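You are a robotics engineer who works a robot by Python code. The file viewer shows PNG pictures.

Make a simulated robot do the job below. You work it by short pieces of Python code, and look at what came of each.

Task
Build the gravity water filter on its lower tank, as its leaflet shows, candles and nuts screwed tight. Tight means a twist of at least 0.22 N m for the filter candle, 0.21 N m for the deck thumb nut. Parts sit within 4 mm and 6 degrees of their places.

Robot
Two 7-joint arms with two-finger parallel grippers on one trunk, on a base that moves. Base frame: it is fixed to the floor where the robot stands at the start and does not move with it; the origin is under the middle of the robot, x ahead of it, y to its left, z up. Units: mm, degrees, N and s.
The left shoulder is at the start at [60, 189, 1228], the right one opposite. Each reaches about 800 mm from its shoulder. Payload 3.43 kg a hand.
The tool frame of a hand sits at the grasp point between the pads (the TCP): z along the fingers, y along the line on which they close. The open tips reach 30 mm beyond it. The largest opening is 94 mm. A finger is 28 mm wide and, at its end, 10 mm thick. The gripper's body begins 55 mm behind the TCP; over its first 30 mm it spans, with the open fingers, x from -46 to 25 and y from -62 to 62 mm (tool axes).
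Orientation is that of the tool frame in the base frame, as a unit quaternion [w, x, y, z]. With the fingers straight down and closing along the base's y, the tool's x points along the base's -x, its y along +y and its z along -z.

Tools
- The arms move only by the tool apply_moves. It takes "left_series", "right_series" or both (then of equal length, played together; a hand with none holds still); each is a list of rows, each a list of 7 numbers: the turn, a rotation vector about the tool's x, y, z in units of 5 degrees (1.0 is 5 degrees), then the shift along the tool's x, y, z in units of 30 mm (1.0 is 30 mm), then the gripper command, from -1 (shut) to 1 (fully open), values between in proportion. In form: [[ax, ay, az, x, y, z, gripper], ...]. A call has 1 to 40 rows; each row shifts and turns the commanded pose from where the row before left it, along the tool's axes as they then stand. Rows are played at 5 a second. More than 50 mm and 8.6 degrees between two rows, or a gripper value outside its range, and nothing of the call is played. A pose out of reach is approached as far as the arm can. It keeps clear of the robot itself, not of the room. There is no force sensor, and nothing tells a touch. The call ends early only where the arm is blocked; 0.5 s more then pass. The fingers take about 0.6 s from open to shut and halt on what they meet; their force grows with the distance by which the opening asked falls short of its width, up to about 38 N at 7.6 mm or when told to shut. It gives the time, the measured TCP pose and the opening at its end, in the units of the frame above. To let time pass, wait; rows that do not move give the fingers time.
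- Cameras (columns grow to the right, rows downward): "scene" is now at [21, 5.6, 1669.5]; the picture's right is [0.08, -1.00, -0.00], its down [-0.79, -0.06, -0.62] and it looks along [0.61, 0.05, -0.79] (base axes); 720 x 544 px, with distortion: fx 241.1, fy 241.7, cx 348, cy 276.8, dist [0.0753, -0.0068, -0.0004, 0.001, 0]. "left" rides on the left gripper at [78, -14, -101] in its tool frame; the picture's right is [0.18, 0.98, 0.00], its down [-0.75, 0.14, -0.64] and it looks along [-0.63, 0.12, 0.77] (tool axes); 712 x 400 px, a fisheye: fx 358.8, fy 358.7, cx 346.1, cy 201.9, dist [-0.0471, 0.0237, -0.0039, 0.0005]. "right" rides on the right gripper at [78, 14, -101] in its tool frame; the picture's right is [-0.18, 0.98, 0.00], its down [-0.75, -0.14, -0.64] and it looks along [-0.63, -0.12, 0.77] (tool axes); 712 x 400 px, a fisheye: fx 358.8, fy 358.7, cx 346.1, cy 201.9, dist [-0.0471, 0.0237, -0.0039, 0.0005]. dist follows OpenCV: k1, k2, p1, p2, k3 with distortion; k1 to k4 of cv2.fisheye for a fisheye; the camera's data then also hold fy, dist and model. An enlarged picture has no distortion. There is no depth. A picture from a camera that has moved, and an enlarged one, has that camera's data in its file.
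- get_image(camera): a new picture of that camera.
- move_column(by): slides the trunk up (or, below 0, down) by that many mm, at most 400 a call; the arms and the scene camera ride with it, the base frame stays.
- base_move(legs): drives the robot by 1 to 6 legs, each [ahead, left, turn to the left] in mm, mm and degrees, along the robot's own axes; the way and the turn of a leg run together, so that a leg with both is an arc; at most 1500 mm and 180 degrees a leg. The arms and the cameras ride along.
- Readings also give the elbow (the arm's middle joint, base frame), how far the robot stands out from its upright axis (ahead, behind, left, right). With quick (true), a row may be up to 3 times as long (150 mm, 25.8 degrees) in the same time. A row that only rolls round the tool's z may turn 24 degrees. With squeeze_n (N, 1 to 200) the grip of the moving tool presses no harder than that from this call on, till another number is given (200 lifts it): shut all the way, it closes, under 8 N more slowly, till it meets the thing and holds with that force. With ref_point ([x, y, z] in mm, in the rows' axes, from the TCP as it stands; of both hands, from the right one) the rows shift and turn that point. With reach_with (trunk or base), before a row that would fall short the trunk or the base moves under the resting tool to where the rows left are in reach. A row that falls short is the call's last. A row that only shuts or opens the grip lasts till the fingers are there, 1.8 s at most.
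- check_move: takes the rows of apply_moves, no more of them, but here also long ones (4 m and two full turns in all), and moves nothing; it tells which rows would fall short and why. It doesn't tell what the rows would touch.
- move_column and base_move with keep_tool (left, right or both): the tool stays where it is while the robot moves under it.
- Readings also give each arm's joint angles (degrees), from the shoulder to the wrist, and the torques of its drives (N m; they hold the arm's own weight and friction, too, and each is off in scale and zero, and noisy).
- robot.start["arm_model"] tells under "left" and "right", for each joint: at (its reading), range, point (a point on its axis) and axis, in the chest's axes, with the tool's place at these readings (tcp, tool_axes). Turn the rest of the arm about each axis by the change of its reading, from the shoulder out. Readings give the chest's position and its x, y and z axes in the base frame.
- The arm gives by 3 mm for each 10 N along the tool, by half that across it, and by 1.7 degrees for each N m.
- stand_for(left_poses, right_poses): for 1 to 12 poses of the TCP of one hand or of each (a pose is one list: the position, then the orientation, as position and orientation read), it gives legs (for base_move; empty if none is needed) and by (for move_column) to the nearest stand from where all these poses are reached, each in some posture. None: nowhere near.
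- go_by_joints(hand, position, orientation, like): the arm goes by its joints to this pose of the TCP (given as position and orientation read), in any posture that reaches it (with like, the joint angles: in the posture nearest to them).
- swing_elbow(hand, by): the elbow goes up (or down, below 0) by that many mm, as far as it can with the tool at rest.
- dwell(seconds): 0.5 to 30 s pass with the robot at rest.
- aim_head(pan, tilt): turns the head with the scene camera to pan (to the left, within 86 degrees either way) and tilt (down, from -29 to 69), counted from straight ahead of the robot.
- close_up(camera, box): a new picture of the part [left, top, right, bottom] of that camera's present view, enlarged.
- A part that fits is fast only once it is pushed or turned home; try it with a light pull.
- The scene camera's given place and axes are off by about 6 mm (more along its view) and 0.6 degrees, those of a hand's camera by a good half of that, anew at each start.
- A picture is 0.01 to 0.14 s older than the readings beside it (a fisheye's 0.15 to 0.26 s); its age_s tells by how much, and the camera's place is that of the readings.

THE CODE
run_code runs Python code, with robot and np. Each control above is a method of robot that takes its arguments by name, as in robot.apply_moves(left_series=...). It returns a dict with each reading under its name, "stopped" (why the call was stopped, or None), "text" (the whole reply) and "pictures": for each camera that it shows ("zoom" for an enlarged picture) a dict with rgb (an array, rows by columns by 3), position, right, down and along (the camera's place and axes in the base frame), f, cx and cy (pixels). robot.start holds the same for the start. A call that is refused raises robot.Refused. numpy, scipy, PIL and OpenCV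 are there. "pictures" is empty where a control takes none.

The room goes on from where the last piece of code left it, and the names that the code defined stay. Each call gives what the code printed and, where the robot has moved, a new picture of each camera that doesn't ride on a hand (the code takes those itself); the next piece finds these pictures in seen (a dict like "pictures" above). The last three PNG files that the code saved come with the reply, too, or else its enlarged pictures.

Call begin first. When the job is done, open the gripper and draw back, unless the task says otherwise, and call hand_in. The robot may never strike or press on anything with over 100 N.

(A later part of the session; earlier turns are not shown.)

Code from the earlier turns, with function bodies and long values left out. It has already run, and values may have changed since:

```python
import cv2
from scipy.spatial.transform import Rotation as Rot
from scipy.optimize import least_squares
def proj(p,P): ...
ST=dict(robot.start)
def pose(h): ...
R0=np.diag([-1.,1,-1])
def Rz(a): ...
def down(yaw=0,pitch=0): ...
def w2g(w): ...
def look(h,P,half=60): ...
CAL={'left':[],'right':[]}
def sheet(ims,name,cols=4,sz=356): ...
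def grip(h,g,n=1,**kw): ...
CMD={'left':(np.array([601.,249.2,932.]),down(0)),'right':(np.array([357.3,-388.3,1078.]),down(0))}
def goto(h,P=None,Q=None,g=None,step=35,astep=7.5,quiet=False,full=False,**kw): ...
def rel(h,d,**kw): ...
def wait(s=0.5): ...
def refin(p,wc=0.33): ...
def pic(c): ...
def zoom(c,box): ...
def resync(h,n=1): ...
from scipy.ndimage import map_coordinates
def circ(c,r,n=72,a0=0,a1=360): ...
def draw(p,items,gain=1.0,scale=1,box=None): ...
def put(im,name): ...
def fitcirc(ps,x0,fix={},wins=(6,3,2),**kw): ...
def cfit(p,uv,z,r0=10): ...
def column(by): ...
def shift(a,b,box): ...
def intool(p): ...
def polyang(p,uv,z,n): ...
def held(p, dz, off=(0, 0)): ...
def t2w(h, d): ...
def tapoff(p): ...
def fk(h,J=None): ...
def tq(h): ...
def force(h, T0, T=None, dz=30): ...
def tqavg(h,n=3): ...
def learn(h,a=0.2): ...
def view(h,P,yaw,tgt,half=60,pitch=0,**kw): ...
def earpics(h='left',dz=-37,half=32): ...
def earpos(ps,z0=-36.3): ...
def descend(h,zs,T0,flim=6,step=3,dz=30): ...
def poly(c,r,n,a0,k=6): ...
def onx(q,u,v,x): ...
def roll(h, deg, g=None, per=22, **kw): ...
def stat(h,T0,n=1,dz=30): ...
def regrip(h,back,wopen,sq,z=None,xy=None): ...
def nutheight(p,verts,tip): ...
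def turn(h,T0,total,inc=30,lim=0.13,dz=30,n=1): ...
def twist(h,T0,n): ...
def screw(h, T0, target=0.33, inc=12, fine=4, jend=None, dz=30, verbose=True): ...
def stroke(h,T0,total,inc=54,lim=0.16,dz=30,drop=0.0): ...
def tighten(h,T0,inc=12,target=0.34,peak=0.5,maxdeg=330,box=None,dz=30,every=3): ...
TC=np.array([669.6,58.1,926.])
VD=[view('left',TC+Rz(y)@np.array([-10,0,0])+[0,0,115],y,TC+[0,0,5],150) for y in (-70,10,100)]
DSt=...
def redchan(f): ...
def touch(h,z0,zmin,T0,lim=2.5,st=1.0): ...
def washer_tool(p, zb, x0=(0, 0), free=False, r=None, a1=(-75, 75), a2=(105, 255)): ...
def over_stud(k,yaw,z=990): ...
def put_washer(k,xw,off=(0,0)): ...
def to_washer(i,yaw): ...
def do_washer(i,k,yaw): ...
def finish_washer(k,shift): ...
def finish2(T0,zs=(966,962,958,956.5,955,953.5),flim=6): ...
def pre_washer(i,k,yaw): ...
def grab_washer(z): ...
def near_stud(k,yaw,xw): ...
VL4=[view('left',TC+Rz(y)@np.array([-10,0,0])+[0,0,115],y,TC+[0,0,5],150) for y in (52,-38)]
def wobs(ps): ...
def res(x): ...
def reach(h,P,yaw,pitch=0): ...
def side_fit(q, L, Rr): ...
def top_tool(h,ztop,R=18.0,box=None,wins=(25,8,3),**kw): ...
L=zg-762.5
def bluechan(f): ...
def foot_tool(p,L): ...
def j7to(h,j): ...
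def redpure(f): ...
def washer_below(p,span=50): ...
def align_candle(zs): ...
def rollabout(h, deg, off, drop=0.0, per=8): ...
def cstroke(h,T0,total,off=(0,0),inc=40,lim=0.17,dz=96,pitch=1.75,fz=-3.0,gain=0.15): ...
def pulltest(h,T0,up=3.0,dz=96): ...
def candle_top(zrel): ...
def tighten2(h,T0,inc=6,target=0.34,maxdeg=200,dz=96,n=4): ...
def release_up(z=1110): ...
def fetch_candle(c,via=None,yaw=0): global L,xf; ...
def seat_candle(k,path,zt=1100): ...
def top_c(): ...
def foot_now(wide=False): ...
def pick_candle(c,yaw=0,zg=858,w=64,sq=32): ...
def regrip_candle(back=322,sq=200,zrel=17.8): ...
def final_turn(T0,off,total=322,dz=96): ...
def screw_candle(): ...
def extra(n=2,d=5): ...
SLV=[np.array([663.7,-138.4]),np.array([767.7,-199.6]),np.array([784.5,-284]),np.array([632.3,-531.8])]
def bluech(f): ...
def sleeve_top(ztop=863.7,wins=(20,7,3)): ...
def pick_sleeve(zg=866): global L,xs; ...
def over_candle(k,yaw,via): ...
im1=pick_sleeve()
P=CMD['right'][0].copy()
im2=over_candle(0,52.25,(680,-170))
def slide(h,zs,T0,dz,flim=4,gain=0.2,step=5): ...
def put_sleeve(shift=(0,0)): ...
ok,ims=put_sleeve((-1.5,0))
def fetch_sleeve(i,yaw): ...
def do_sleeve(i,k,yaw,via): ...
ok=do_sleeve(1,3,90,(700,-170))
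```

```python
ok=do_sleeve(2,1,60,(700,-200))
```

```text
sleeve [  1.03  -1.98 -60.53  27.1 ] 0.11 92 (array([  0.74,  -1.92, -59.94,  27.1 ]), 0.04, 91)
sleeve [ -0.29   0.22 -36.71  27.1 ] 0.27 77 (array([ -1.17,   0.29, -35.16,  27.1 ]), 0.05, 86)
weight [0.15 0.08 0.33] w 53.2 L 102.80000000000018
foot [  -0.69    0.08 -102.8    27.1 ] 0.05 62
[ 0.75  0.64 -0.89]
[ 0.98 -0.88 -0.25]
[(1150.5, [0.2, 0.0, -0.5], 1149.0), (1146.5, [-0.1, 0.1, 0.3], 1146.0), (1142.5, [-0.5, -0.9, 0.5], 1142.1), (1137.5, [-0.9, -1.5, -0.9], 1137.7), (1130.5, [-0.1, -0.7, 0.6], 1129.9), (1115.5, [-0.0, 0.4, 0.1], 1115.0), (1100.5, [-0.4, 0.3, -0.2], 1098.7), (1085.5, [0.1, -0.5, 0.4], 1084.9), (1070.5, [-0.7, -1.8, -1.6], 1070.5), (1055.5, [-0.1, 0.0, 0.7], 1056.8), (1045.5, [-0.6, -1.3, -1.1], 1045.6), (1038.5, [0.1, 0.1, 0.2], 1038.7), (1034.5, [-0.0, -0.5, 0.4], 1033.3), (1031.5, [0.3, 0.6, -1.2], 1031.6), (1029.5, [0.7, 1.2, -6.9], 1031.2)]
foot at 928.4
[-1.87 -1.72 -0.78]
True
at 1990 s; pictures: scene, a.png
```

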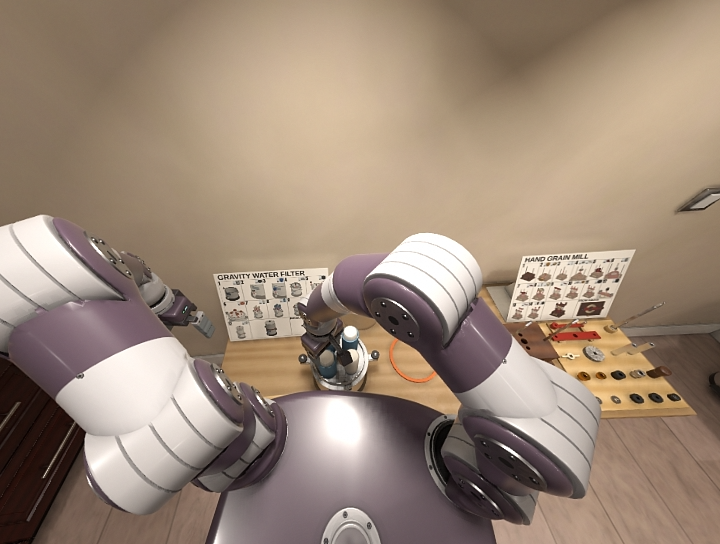

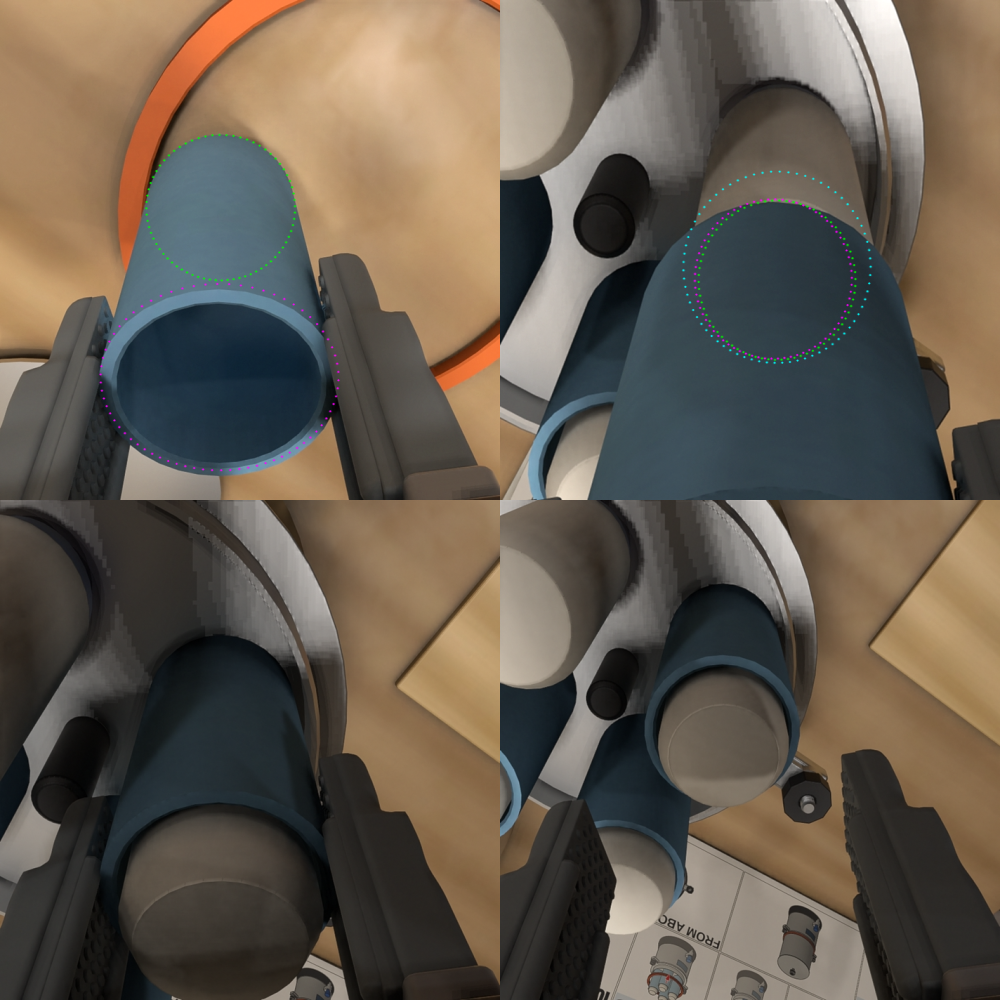

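```python
ok=do_sleeve(3,2,0,(690,-250))
```

```text
sleeve [  0.81  -3.45 -61.56  27.1 ] 0.16 59 (array([  0.25,  -3.39, -60.48,  27.1 ]), 0.04, 57)
sleeve [  1.91  -0.46 -35.25  27.1 ] 0.18 45 (array([  1.15,  -0.52, -34.03,  27.1 ]), 0.05, 43)
weight [ 0.22 -0.03 -0.07] w 53.1 L 102.85000000000014
foot [  -1.45   -0.33 -102.85   27.1 ] 0.05 62
[-0.23 -0.2  -2.74]
[-0.91 -0.07 -1.25]
[(1150.6, [-0.0, -0.1, 0.4], 1150.4), (1146.6, [0.0, 0.2, -0.3], 1146.1), (1142.6, [0.4, -0.3, 0.3], 1141.4), (1137.6, [-0.2, -0.2, 0.1], 1137.0), (1130.6, [-0.3, -0.4, 0.0], 1130.7), (1115.6, [0.3, -1.5, 0.3], 1115.3), (1100.6, [-0.0, 0.3, 0.5], 1101.0), (1085.6, [-0.3, -0.1, 1.1], 1085.2), (1070.6, [-0.2, -0.9, 0.6], 1070.1), (1055.6, [-0.1, 0.2, 0.6], 1056.2), (1045.6, [-0.3, 0.6, 0.0], 1045.1), (1038.6, [-0.3, 0.1, 0.7], 1038.7), (1034.6, [0.4, -0.8, 0.7], 1034.7), (1031.6, [0.1, -0.1, -0.3], 1031.6), (1029.6, [-1.0, 1.1, -2.7], 1030.8), (1027.6, [0.1, -0.7, -9.8], 1030.6)]
foot at 927.7
[ 0.6  -0.63  1.57]
True
at 2042 s; pictures: scene, a.png
```

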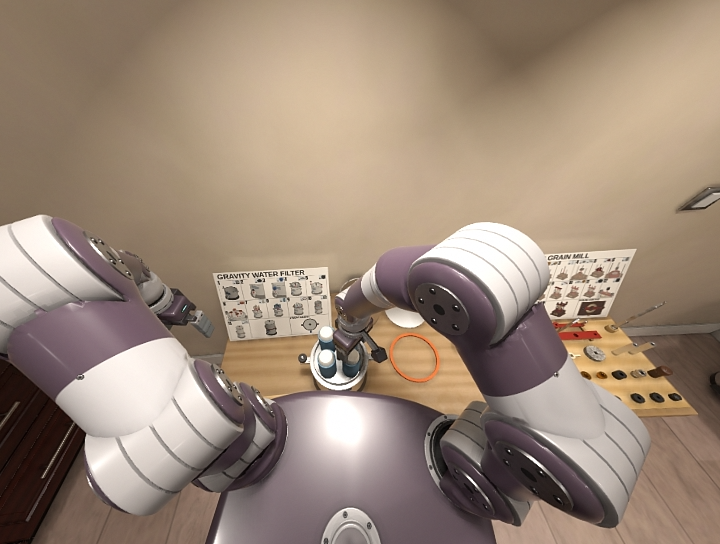

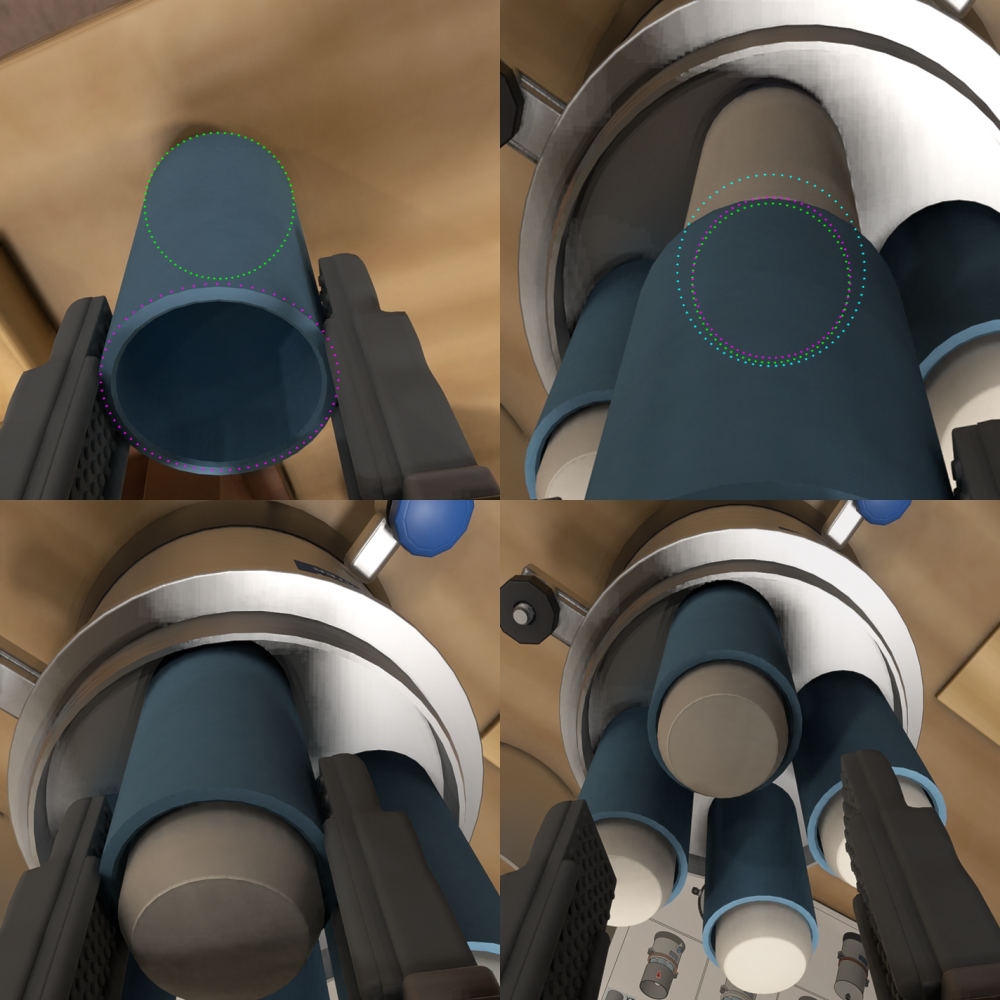

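```python
goto('right',[660,30,1130],g=1,quiet=True)
VC=[view('right',TC+Rz(y)@np.array([-5,0,0])+[0,0,200],y,TC,170) for y in (7,97,-60)]
RC=np.array([758,-233,768.])
goto('right',[720,-180,1120],down(0),quiet=True)
VR=[view('right',RC+Rz(y)@np.array([-55,0,0])+[0,0,190],y,RC,170) for y in (0,90,-70)]
sheet([draw(p,[circ([*TC[:2],945.3],85,120),circ([*TC[:2],926.5],97,120)]) for p in VC]+VR,'a.png',3,600)
```

```text
right [ 665.   57. 1126.] 7 e [-1.3 -0.1  0. ] J [-45.1, 12.1, 32.0, 103.6, 0.4, 32.0, 37.9]
right [ 670.   53. 1126.] 97 e [-0.3 -0.5 -0.4] J [-44.0, 12.7, 31.9, 103.0, 0.0, 32.4, -53.0]
right [ 667.   62. 1126.] -60 e [-0.   0.3  0.3] J [-45.5, 13.3, 31.4, 102.3, 0.2, 32.6, 105.5]
right [ 703. -233.  958.] 0 e [-0.2 -1.1 -1.2] J [9.3, 29.8, 48.8, 99.7, 0.2, 1.6, -9.5]
right [ 758. -288.  958.] 90 e [ 1.2 -1.2 -1.4] J [16.6, 36.7, 42.6, 87.9, 0.1, 12.9, -106.7]
right [ 739. -181.  958.] -70 e [ 0.5  0.6 -0.5] J [-1.3, 33.7, 44.1, 95.5, 0.2, 6.6, 71.2]
at 2067 s; pictures: scene, a.png
```

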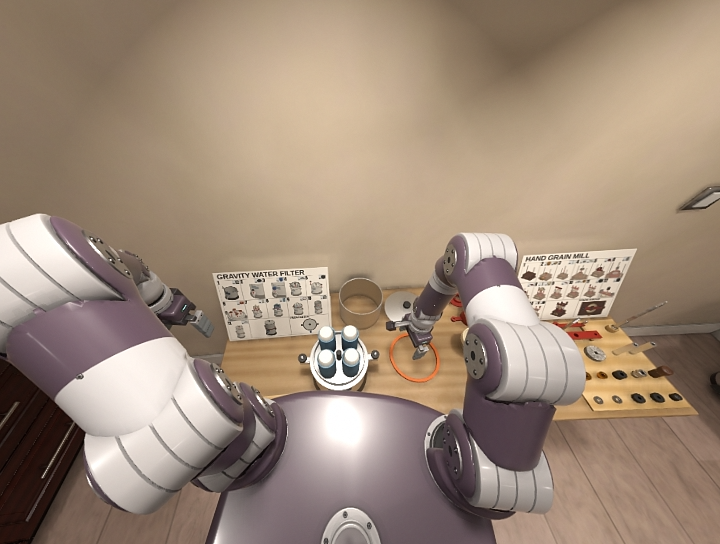

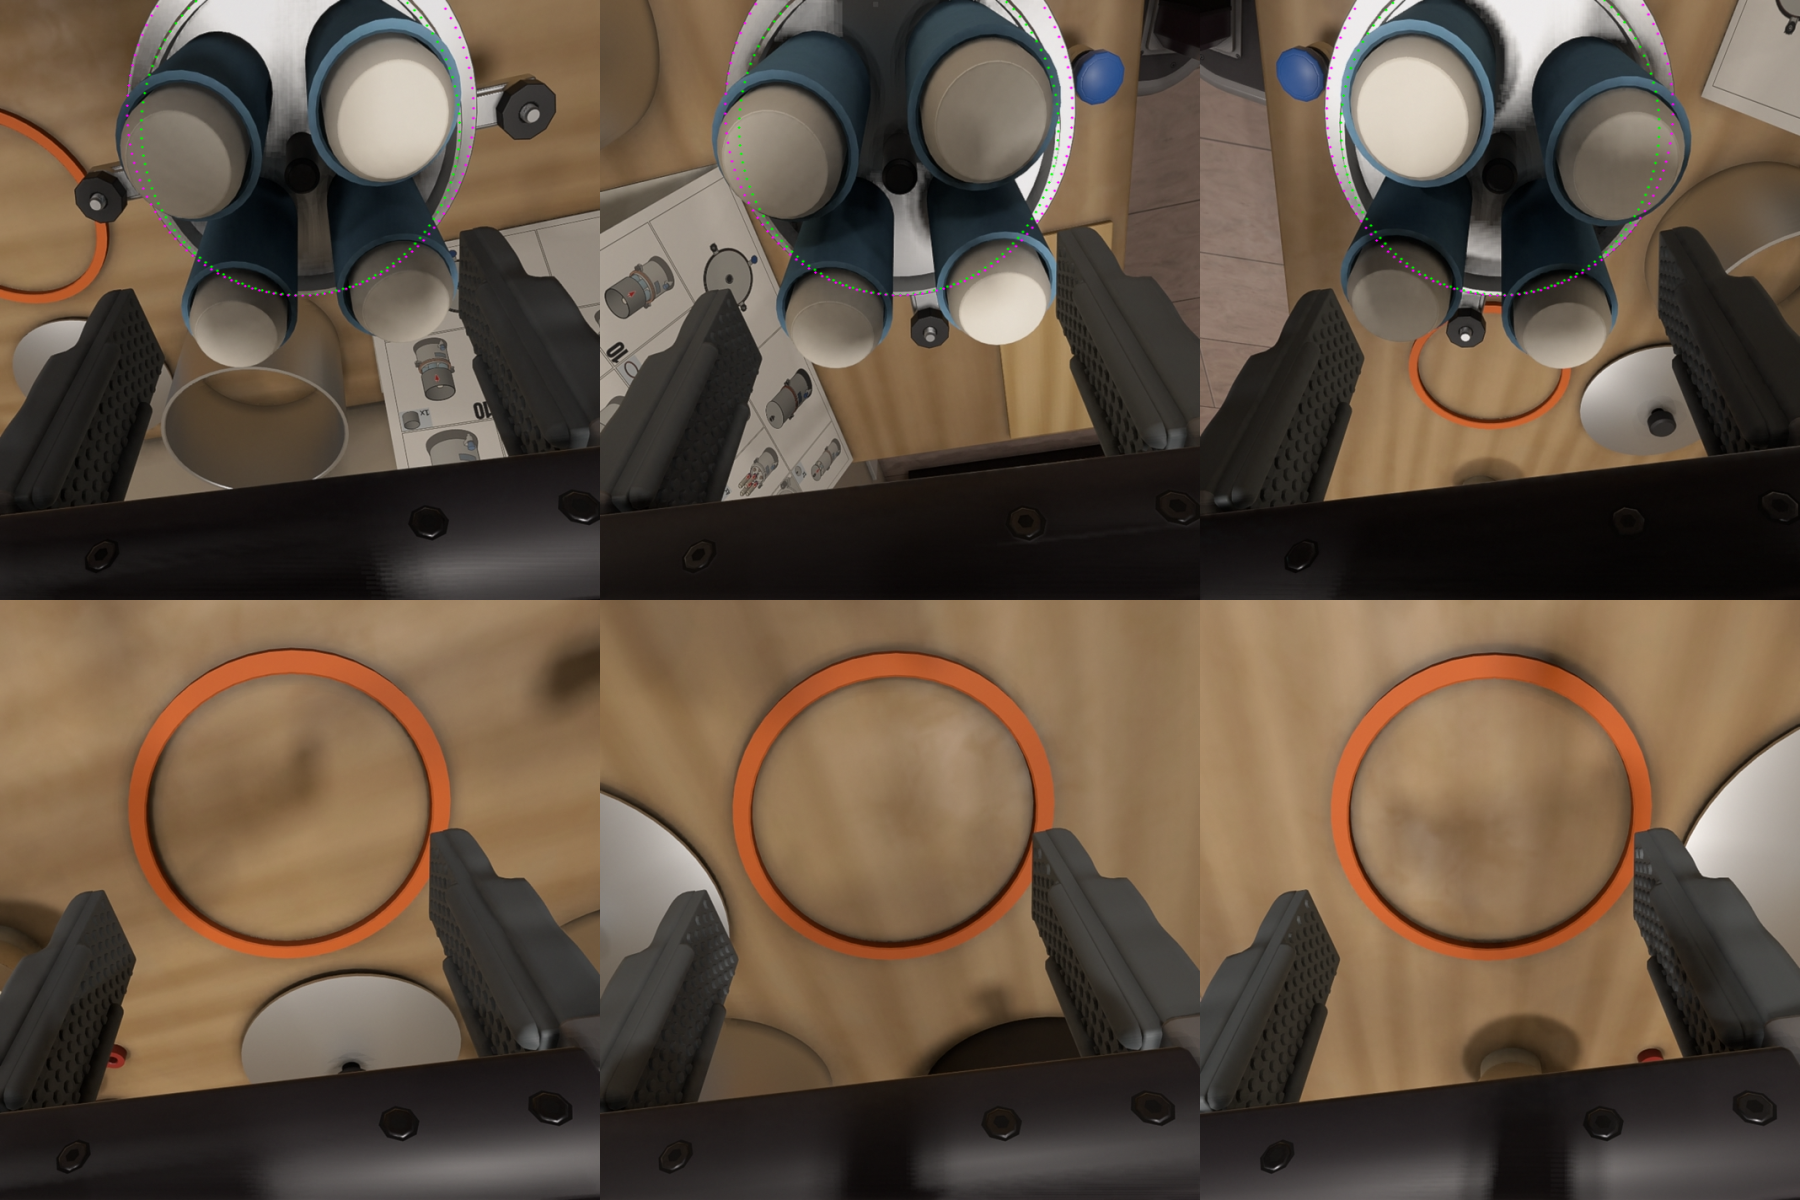

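```python
def brightred(f): return f[...,0]-f[...,2]
ro=fitcirc(VR,[758,-233,767,97],wins=(8,4,2),pol=-1,chan=brightred,thr=6); print('outer top',ro)
ri=fitcirc(VR,[*ro[0][:3],87],wins=(6,3,2),pol=1,chan=brightred,thr=6); print('inner top',ri)
for p in VR:
    print(fitcirc([p],ro[0],{2:ro[0][2]},wins=(4,2),pol=-1,chan=brightred,thr=6),fitcirc([p],ri[0],{2:ro[0][2]},wins=(4,2),pol=1,chan=brightred,thr=6))
for p in CAL['right']: refin(p)
DV=CAL['right']+VL4+VD
for r0 in (85.5,82): print('collar',fitcirc(DV,[*TC[:2],945.3,r0],wins=(3,2,1.5)))
print('flange',fitcirc(DV,[*TC[:2],926.5,97],wins=(4,2,1.5)))
p=CAL['right'][1]
put(draw(p,[circ([*TC[:2],945.3],85,240),circ([*TC[:2],945.3],82,240),circ([*TC[:2],926.5],85,240)],scale=2),'a.png')
put(draw(VR[0],[circ(ro[0],ro[0][3],180),circ(ri[0],ri[0][3],180)],scale=2,box=[120,30,580,460]),'b.png')
```

```text
outer top (array([ 757.01, -233.48,  767.25,   97.71]), 0.22, 257)
inner top (array([ 757.03, -233.52,  766.4 ,   87.33]), 0.25, 269)
(array([ 756.85, -233.18,  767.25,   97.72]), 0.08, 86) (array([ 756.44, -233.24,  767.25,   87.09]), 0.1, 91)
(array([ 756.79, -233.53,  767.25,   97.71]), 0.05, 86) (array([ 756.69, -233.97,  767.25,   87.02]), 0.1, 90)
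(array([ 757.7 , -233.77,  767.25,   97.85]), 0.02, 86) (array([ 757.62, -233.37,  767.25,   87.17]), 0.08, 91)
collar (array([669.46,  57.92, 945.18,  85.09]), 0.2, 520)
collar (array([669.47,  58.08, 946.09,  82.32]), 0.19, 524)
flange (array([669.27,  58.33, 927.44,  97.19]), 0.23, 393)
at 2067 s; pictures: a.png, b.png
```

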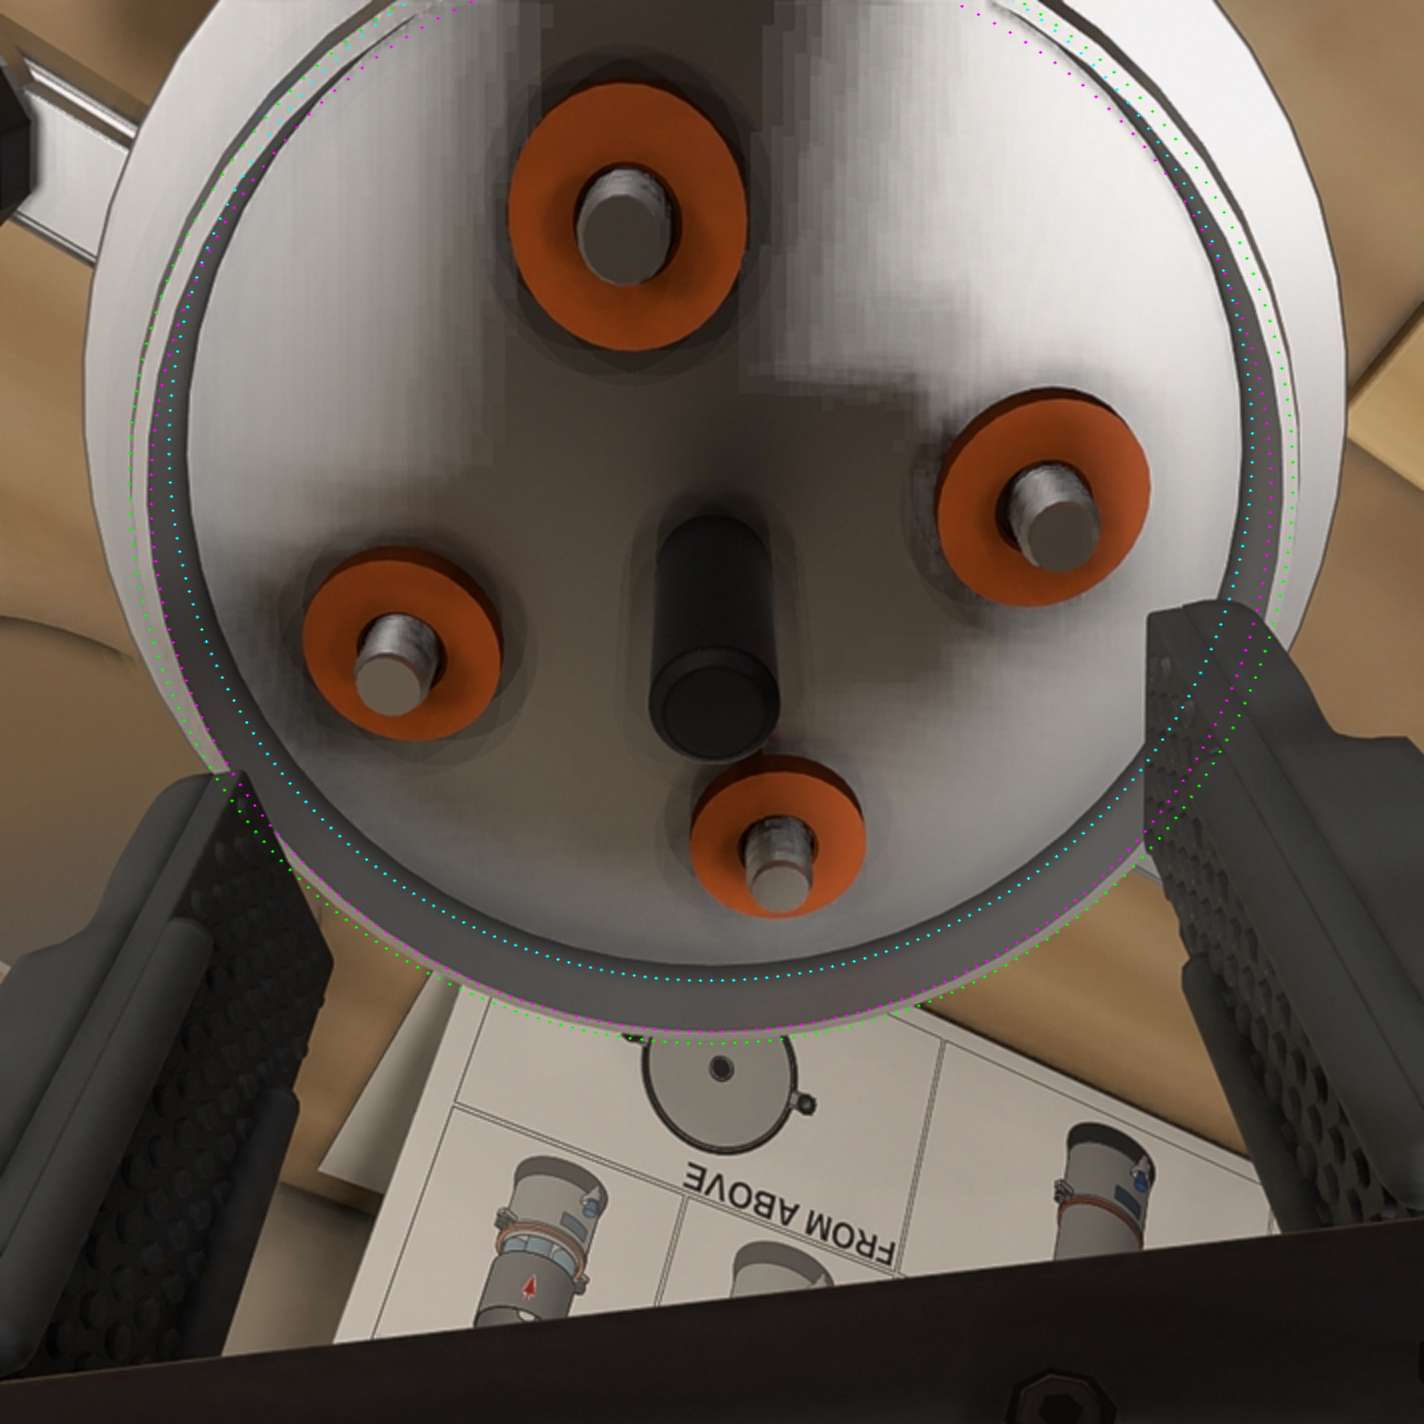

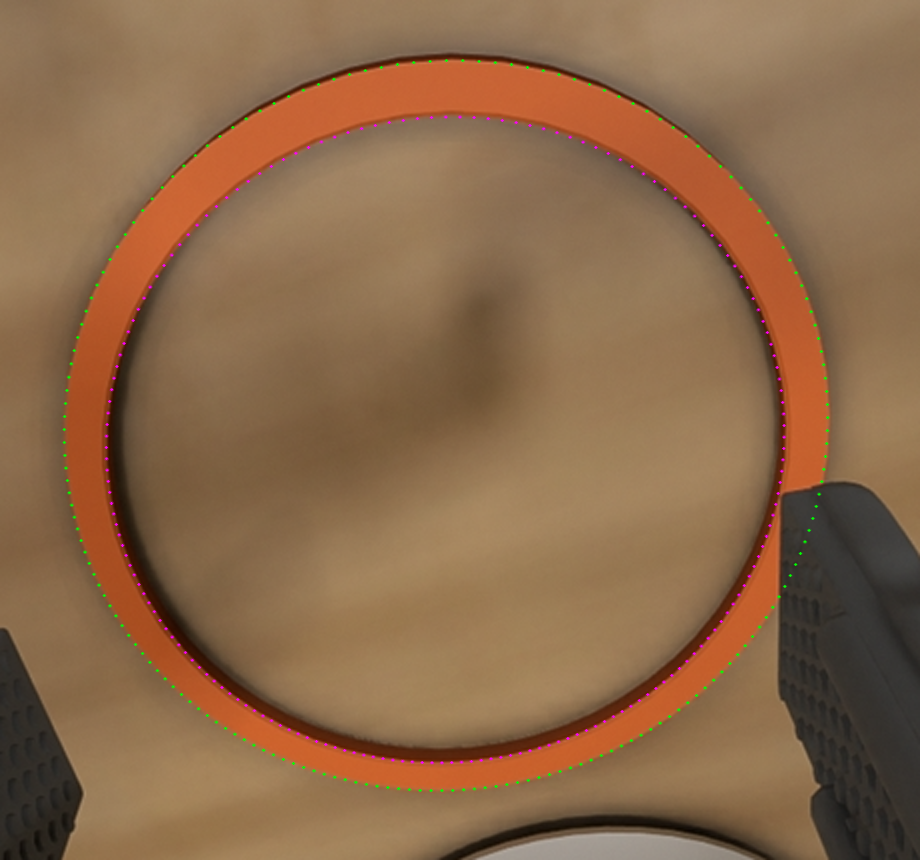

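```python
TC=np.array([669.45,58.1,926.5])
RC=np.array([757.0,-233.5,767.2]); RO,RI=97.7,87.2
u=np.array([np.cos(np.radians(277.25)),np.sin(np.radians(277.25)),0])
G=RC+92.2*u
goto('right',[*G[:2],958],down(7.25),g=w2g(30),quiet=True); wait(); learn('right',0.5)
goto('right',[*G[:2],830],quiet=True); wait(); learn('right',0.4)
def ring_tool(z0,x0=(0,92.2),fix=True):
    p=zoom('right',[200,0,620,330]); q=intool(p)
    o=fitcirc([q],[*x0,z0,RO],{2:z0,3:RO} if fix else {3:RO},wins=(10,4,2),pol=-1,chan=brightred,thr=8,n=180)
    return o,p
o,p=ring_tool(767.2-pose('right')[0][2]); print(o)
P=CMD['right'][0]+t2w('right',[o[0][0],o[0][1]-92.2,0]); P[2]=797; goto('right',P,step=8,quiet=True); T0=tqavg('right',3)
z,F=touch('right',794,786,T0,lim=2.5); print(z,F,pose('right')[0])
o,p=ring_tool(-24); print(o); put(draw(intool(p),[circ(o[0],RO,180)],gain=1.2),'a.png')
```

```text
(array([  1.28,  93.12, -60.7 ,  97.7 ]), 0.27, 96)
789.0 [ 0.09  0.1  -3.89] [ 770.  -324.4  790.4]
(array([  1.77,  92.39, -24.  ,  97.7 ]), 0.35, 37)
at 2081 s; pictures: scene, a.png
```

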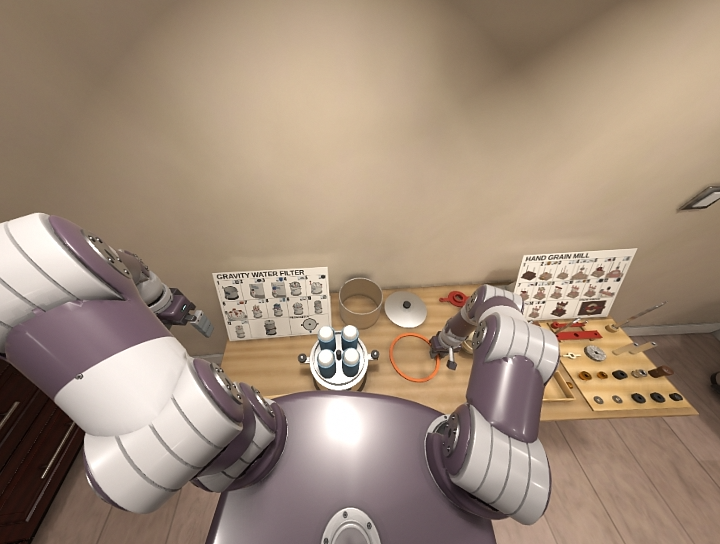

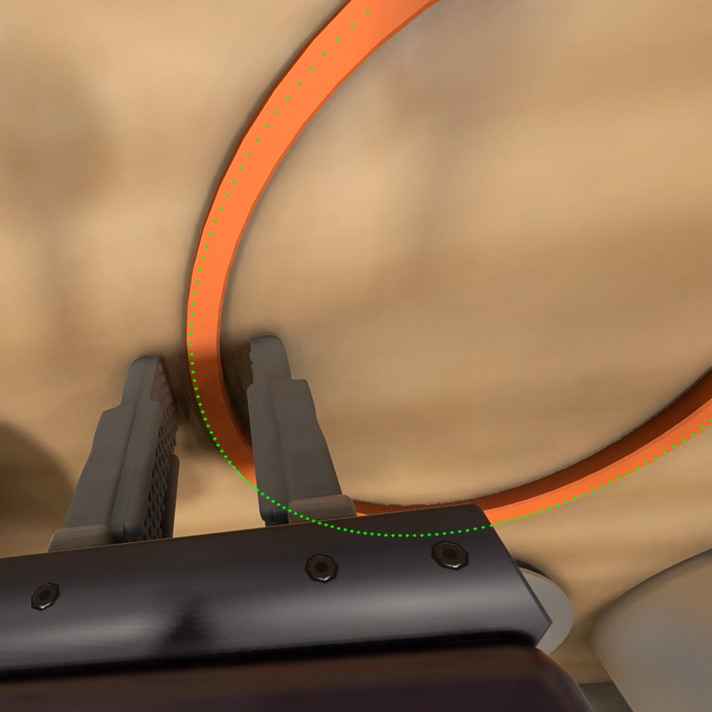

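```python
def ring3(x,r,dz=0,n=180,a0=0,a1=360):
    # x: cx,cy,cz(top),rx,ry (degrees)
    Rr=Rot.from_rotvec(np.radians([x[3],x[4],0])).as_matrix()
    return circ([0,0,dz],r,n,a0,a1)@Rr.T+np.array(x[:3])
def edges3(p,A3,B3,win,pol,chan,thr):
    f=cv2.GaussianBlur(p['rgb'].astype(np.float32),(0,0),0.7); f=chan(f)
    A=proj(p,A3); B=proj(p,B3); Tg=np.gradient(A,axis=0); N=np.c_[Tg[:,1],-Tg[:,0]]; N/=np.linalg.norm(N,axis=1,keepdims=True)+1e-9
    N*=np.sign(np.sum(N*(B-A),1))[:,None]; t=np.arange(-win-1,win+1.01,0.25); out=[]; H,W=f.shape
    for k,(a,nn) in enumerate(zip(A,N)):
        if not(win+3<a[0]<W-win-3 and win+3<a[1]<H-win-3): continue
        S=a+t[:,None]*nn; pr_=map_coordinates(f,[S[:,1],S[:,0]],order=1); s=pol*(pr_[8:]-pr_[:-8])/2; i=int(np.argmax(s))
        if s[i]<thr or i==0 or i==len(s)-1: continue
        out.append((k,*(a+t[i+4]*nn),*nn))
    return np.array(out).reshape(-1,5)
def fit3(items,x0,wins,chan,thr=8,prior=None,n=180):
    # items: (picture, radius, dz, polarity, a0, a1)
    x=np.array(x0,float)
    for w in wins:
        E=[edges3(p,ring3(x,r,dz,n,a0,a1),ring3(x,r+0.5,dz,n,a0,a1),w,pol,chan,thr) for p,r,dz,pol,a0,a1 in items]
        def f(y):
            o=[]
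            for (p,r,dz,pol,a0,a1),e in zip(items,E):
                if len(e): o+=list(np.sum((proj(p,ring3(y,r,dz,n,a0,a1))[e[:,0].astype(int)]-e[:,1:3])*e[:,3:5],1))
            return np.r_[o,(y-x0)*(prior if prior is not None else 1e-3)]
        s=least_squares(f,x,loss='cauchy',f_scale=max(0.5,w/6),diff_step=None,x_scale=1.0); x=s.x
    return x,round(float(np.median(np.abs(s.fun))),2),len(s.fun)-5
def orangeness(f): return (f[...,0]-1.35*f[...,1])/(f[...,0]+25)*255
def ring_hand(x0,wins=(14,6,3)):
    p=pic('right'); q=intool(p); 
    it=[(q,RO,0,-1,-80,95),(q,RO,-6,-1,200,255),(q,86.8,-6,1,-40,130),(q,RI,0,1,190,265)]
    return fit3(it,x0,wins,orangeness),q
(x,m,n),q=ring_hand([0,92.2,-24,0,0]); print('on table',x,m,n)
ims=[draw(q,[ring3(x,RO),ring3(x,86.8,-6)],scale=2)]
rel('right',[0,0,1.6],quiet=True); grip('right',-1,squeeze_n=200); wait(0.5); print(ST['right_gripper_width'])
rel('right',[0,0,25],step=5,quiet=True); wait(1)
(x,m,n),q=ring_hand([0,92.2,-24,0,0],(25,12,6,3)); print('lifted',x,m,n)
ims.append(draw(q,[ring3(x,RO),ring3(x,86.8,-6)],scale=2))
put(np.vstack(ims),'a.png')
```

```text
on table [ -2.53  91.71 -22.67  -0.31   0.33] 0.36 443
10.0
lifted [ -0.3   91.66 -22.63  -0.4    0.43] 0.24 445
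at 2085 s; pictures: scene, a.png
```

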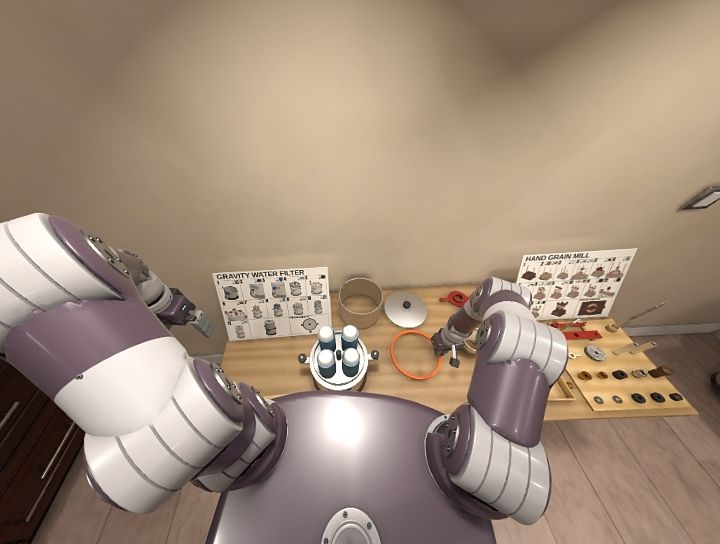

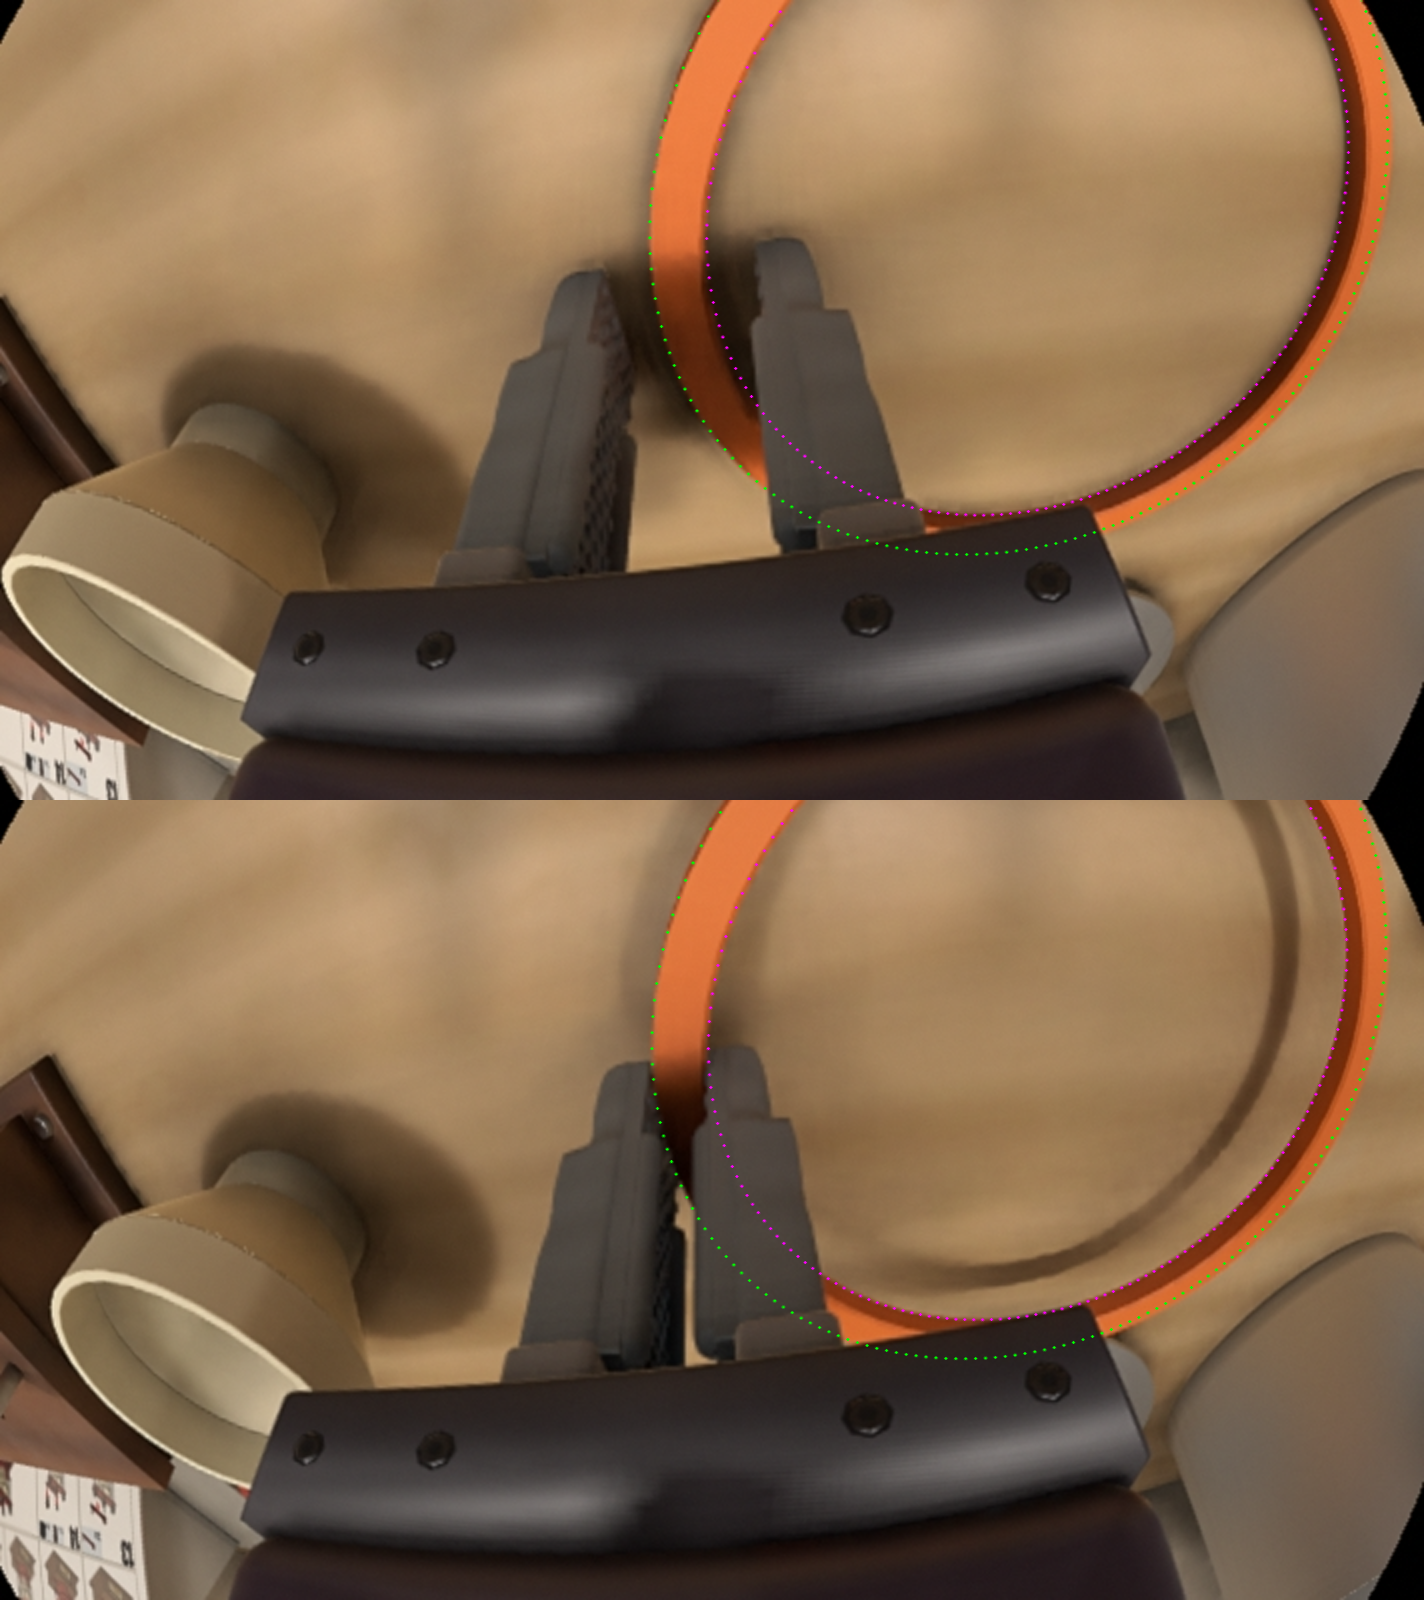

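```python
XR=x.copy()
goto('right',[G[0]-10,G[1],1110],step=20,quiet=True); wait(); print(learn('right',0.5))
PT=TC-t2w('right',[XR[0],XR[1],0]); print(PT)
r=goto('right',[*PT[:2],1110],step=20,quiet=True); assert not r['bad']; wait(); print(learn('right',0.5))
(x,m,n),q=ring_hand(XR,(8,4,3)); print('ring',x,m,n)
goto('right',[*PT[:2],1085],step=8,quiet=True); T0=tqavg('right',2); print(learn('right',0.3))
hit,T0=slide('right',[1075,1065,1055,1045,1030,1015],T0,30,flim=2.5,gain=0)
print(learn('right',0.3)); p=pic('right')
put(draw(p,[circ([*TC[:2],945.4],85.2,180),circ([*TC[:2],927],97.2,180)],scale=2),'a.png')
```

```text
[ 0.51 -0.22  0.16]
[681.35 -32.78 926.67]
[ 0.    0.71 -0.74]
ring [  0.27  91.51 -23.21  -0.19   0.44] 0.37 431
[ 0.21 -0.79  1.32]
[(1075.0, [0.2, -0.2, 0.1], 1075.7), (1065.0, [-0.3, 0.3, 0.4], 1064.0), (1055.0, [-0.0, 0.0, -0.2], 1055.0), (1045.0, [0.0, -0.2, -0.2], 1044.1), (1030.0, [-0.1, -0.2, 0.7], 1028.9), (1015.0, [-0.3, 0.1, 0.3], 1014.8)]
[ 2.07 -0.26  0.65]
at 2104 s; pictures: scene, a.png
```

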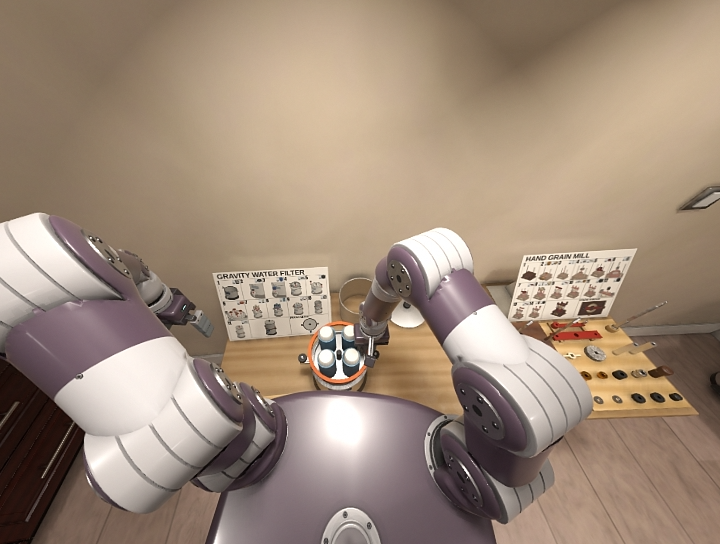

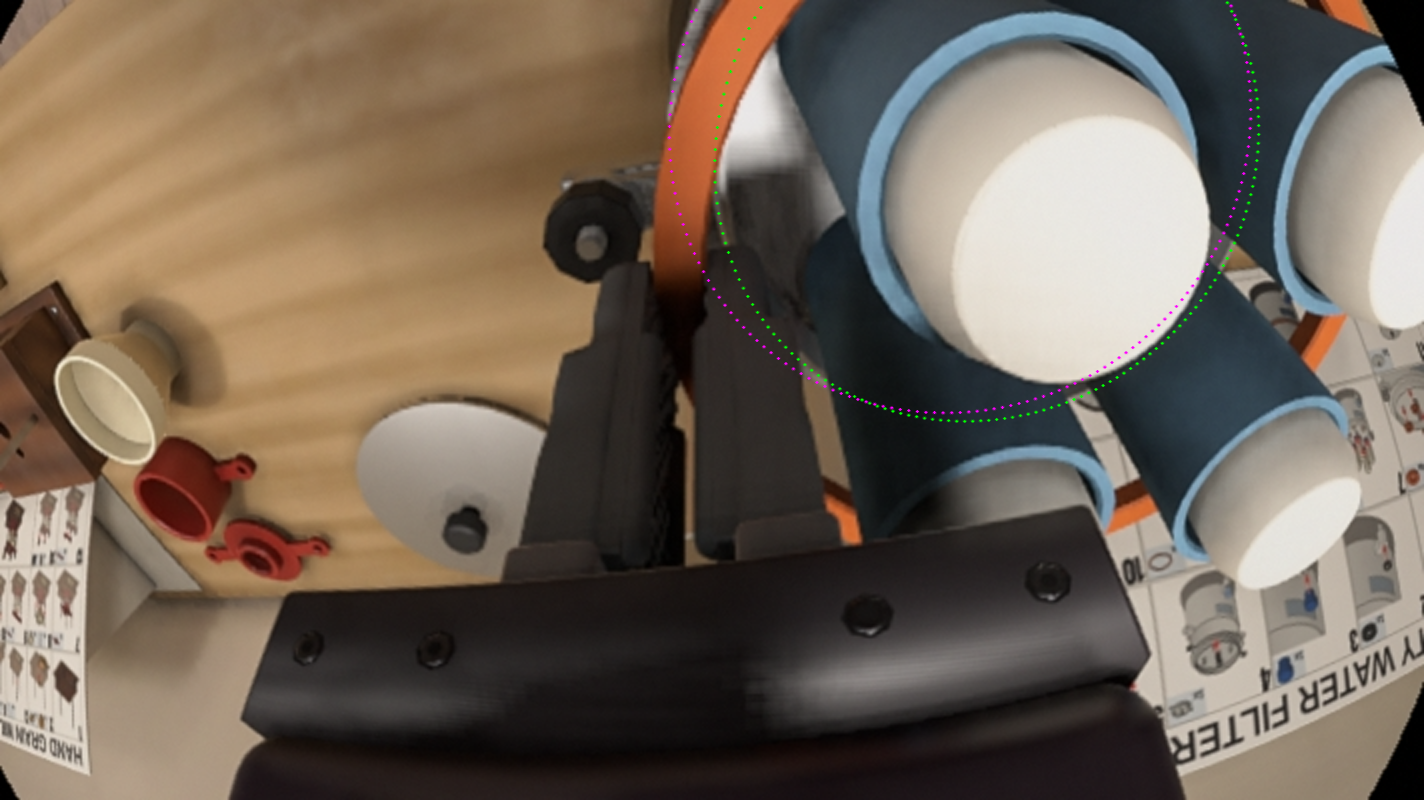

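```python
wait(); learn('left',1.0)
print(reach('left',[690,300,1080],-95,-20))
r=goto('left',[690,380,1130],down(-95,-10),g=1,full=True)
r=goto('left',[690,290,1070],down(-95,-20),full=True); wait(); print(learn('left',0.6))
s=look('left',[*TC[:2],975],150)
def ringworld(p=None):
    P,R=CMD['right']; Rw=R@R0; c=P+Rw@XR[:3]; return c
c=ringworld()
put(draw(s,[circ([*TC[:2],945.4],85.2,180),circ(c,RO,180)],scale=2),'a.png')
```

```text
every row is in reach
left t 2108.5 cmd [ 690.  380. 1130.] yaw -95.0 err [ 0.4 -0.1 -0.7] [-0.2 -0.1 -0.1] w 94.0 T [1.32, -8.4, -9.91, -3.75, 0.15, 0.33, -0.04] J [39.7, 6.0, 43.8, 93.0, 10.3, 44.7, -142.6]
left t 2109.9 cmd [ 690.  290. 1070.] yaw -95.0 err [-0.6 -2.5 -0. ] [ 0.2  0.1 -0.2] w 94.0 T [0.85, -8.87, -8.57, -2.67, 0.14, 0.54, -0.07] J [31.2, 8.9, 51.7, 95.9, 25.7, 38.4, -148.8]
[-1.34 -2.92 -0.15]
at 2110 s; pictures: scene, a.png
```

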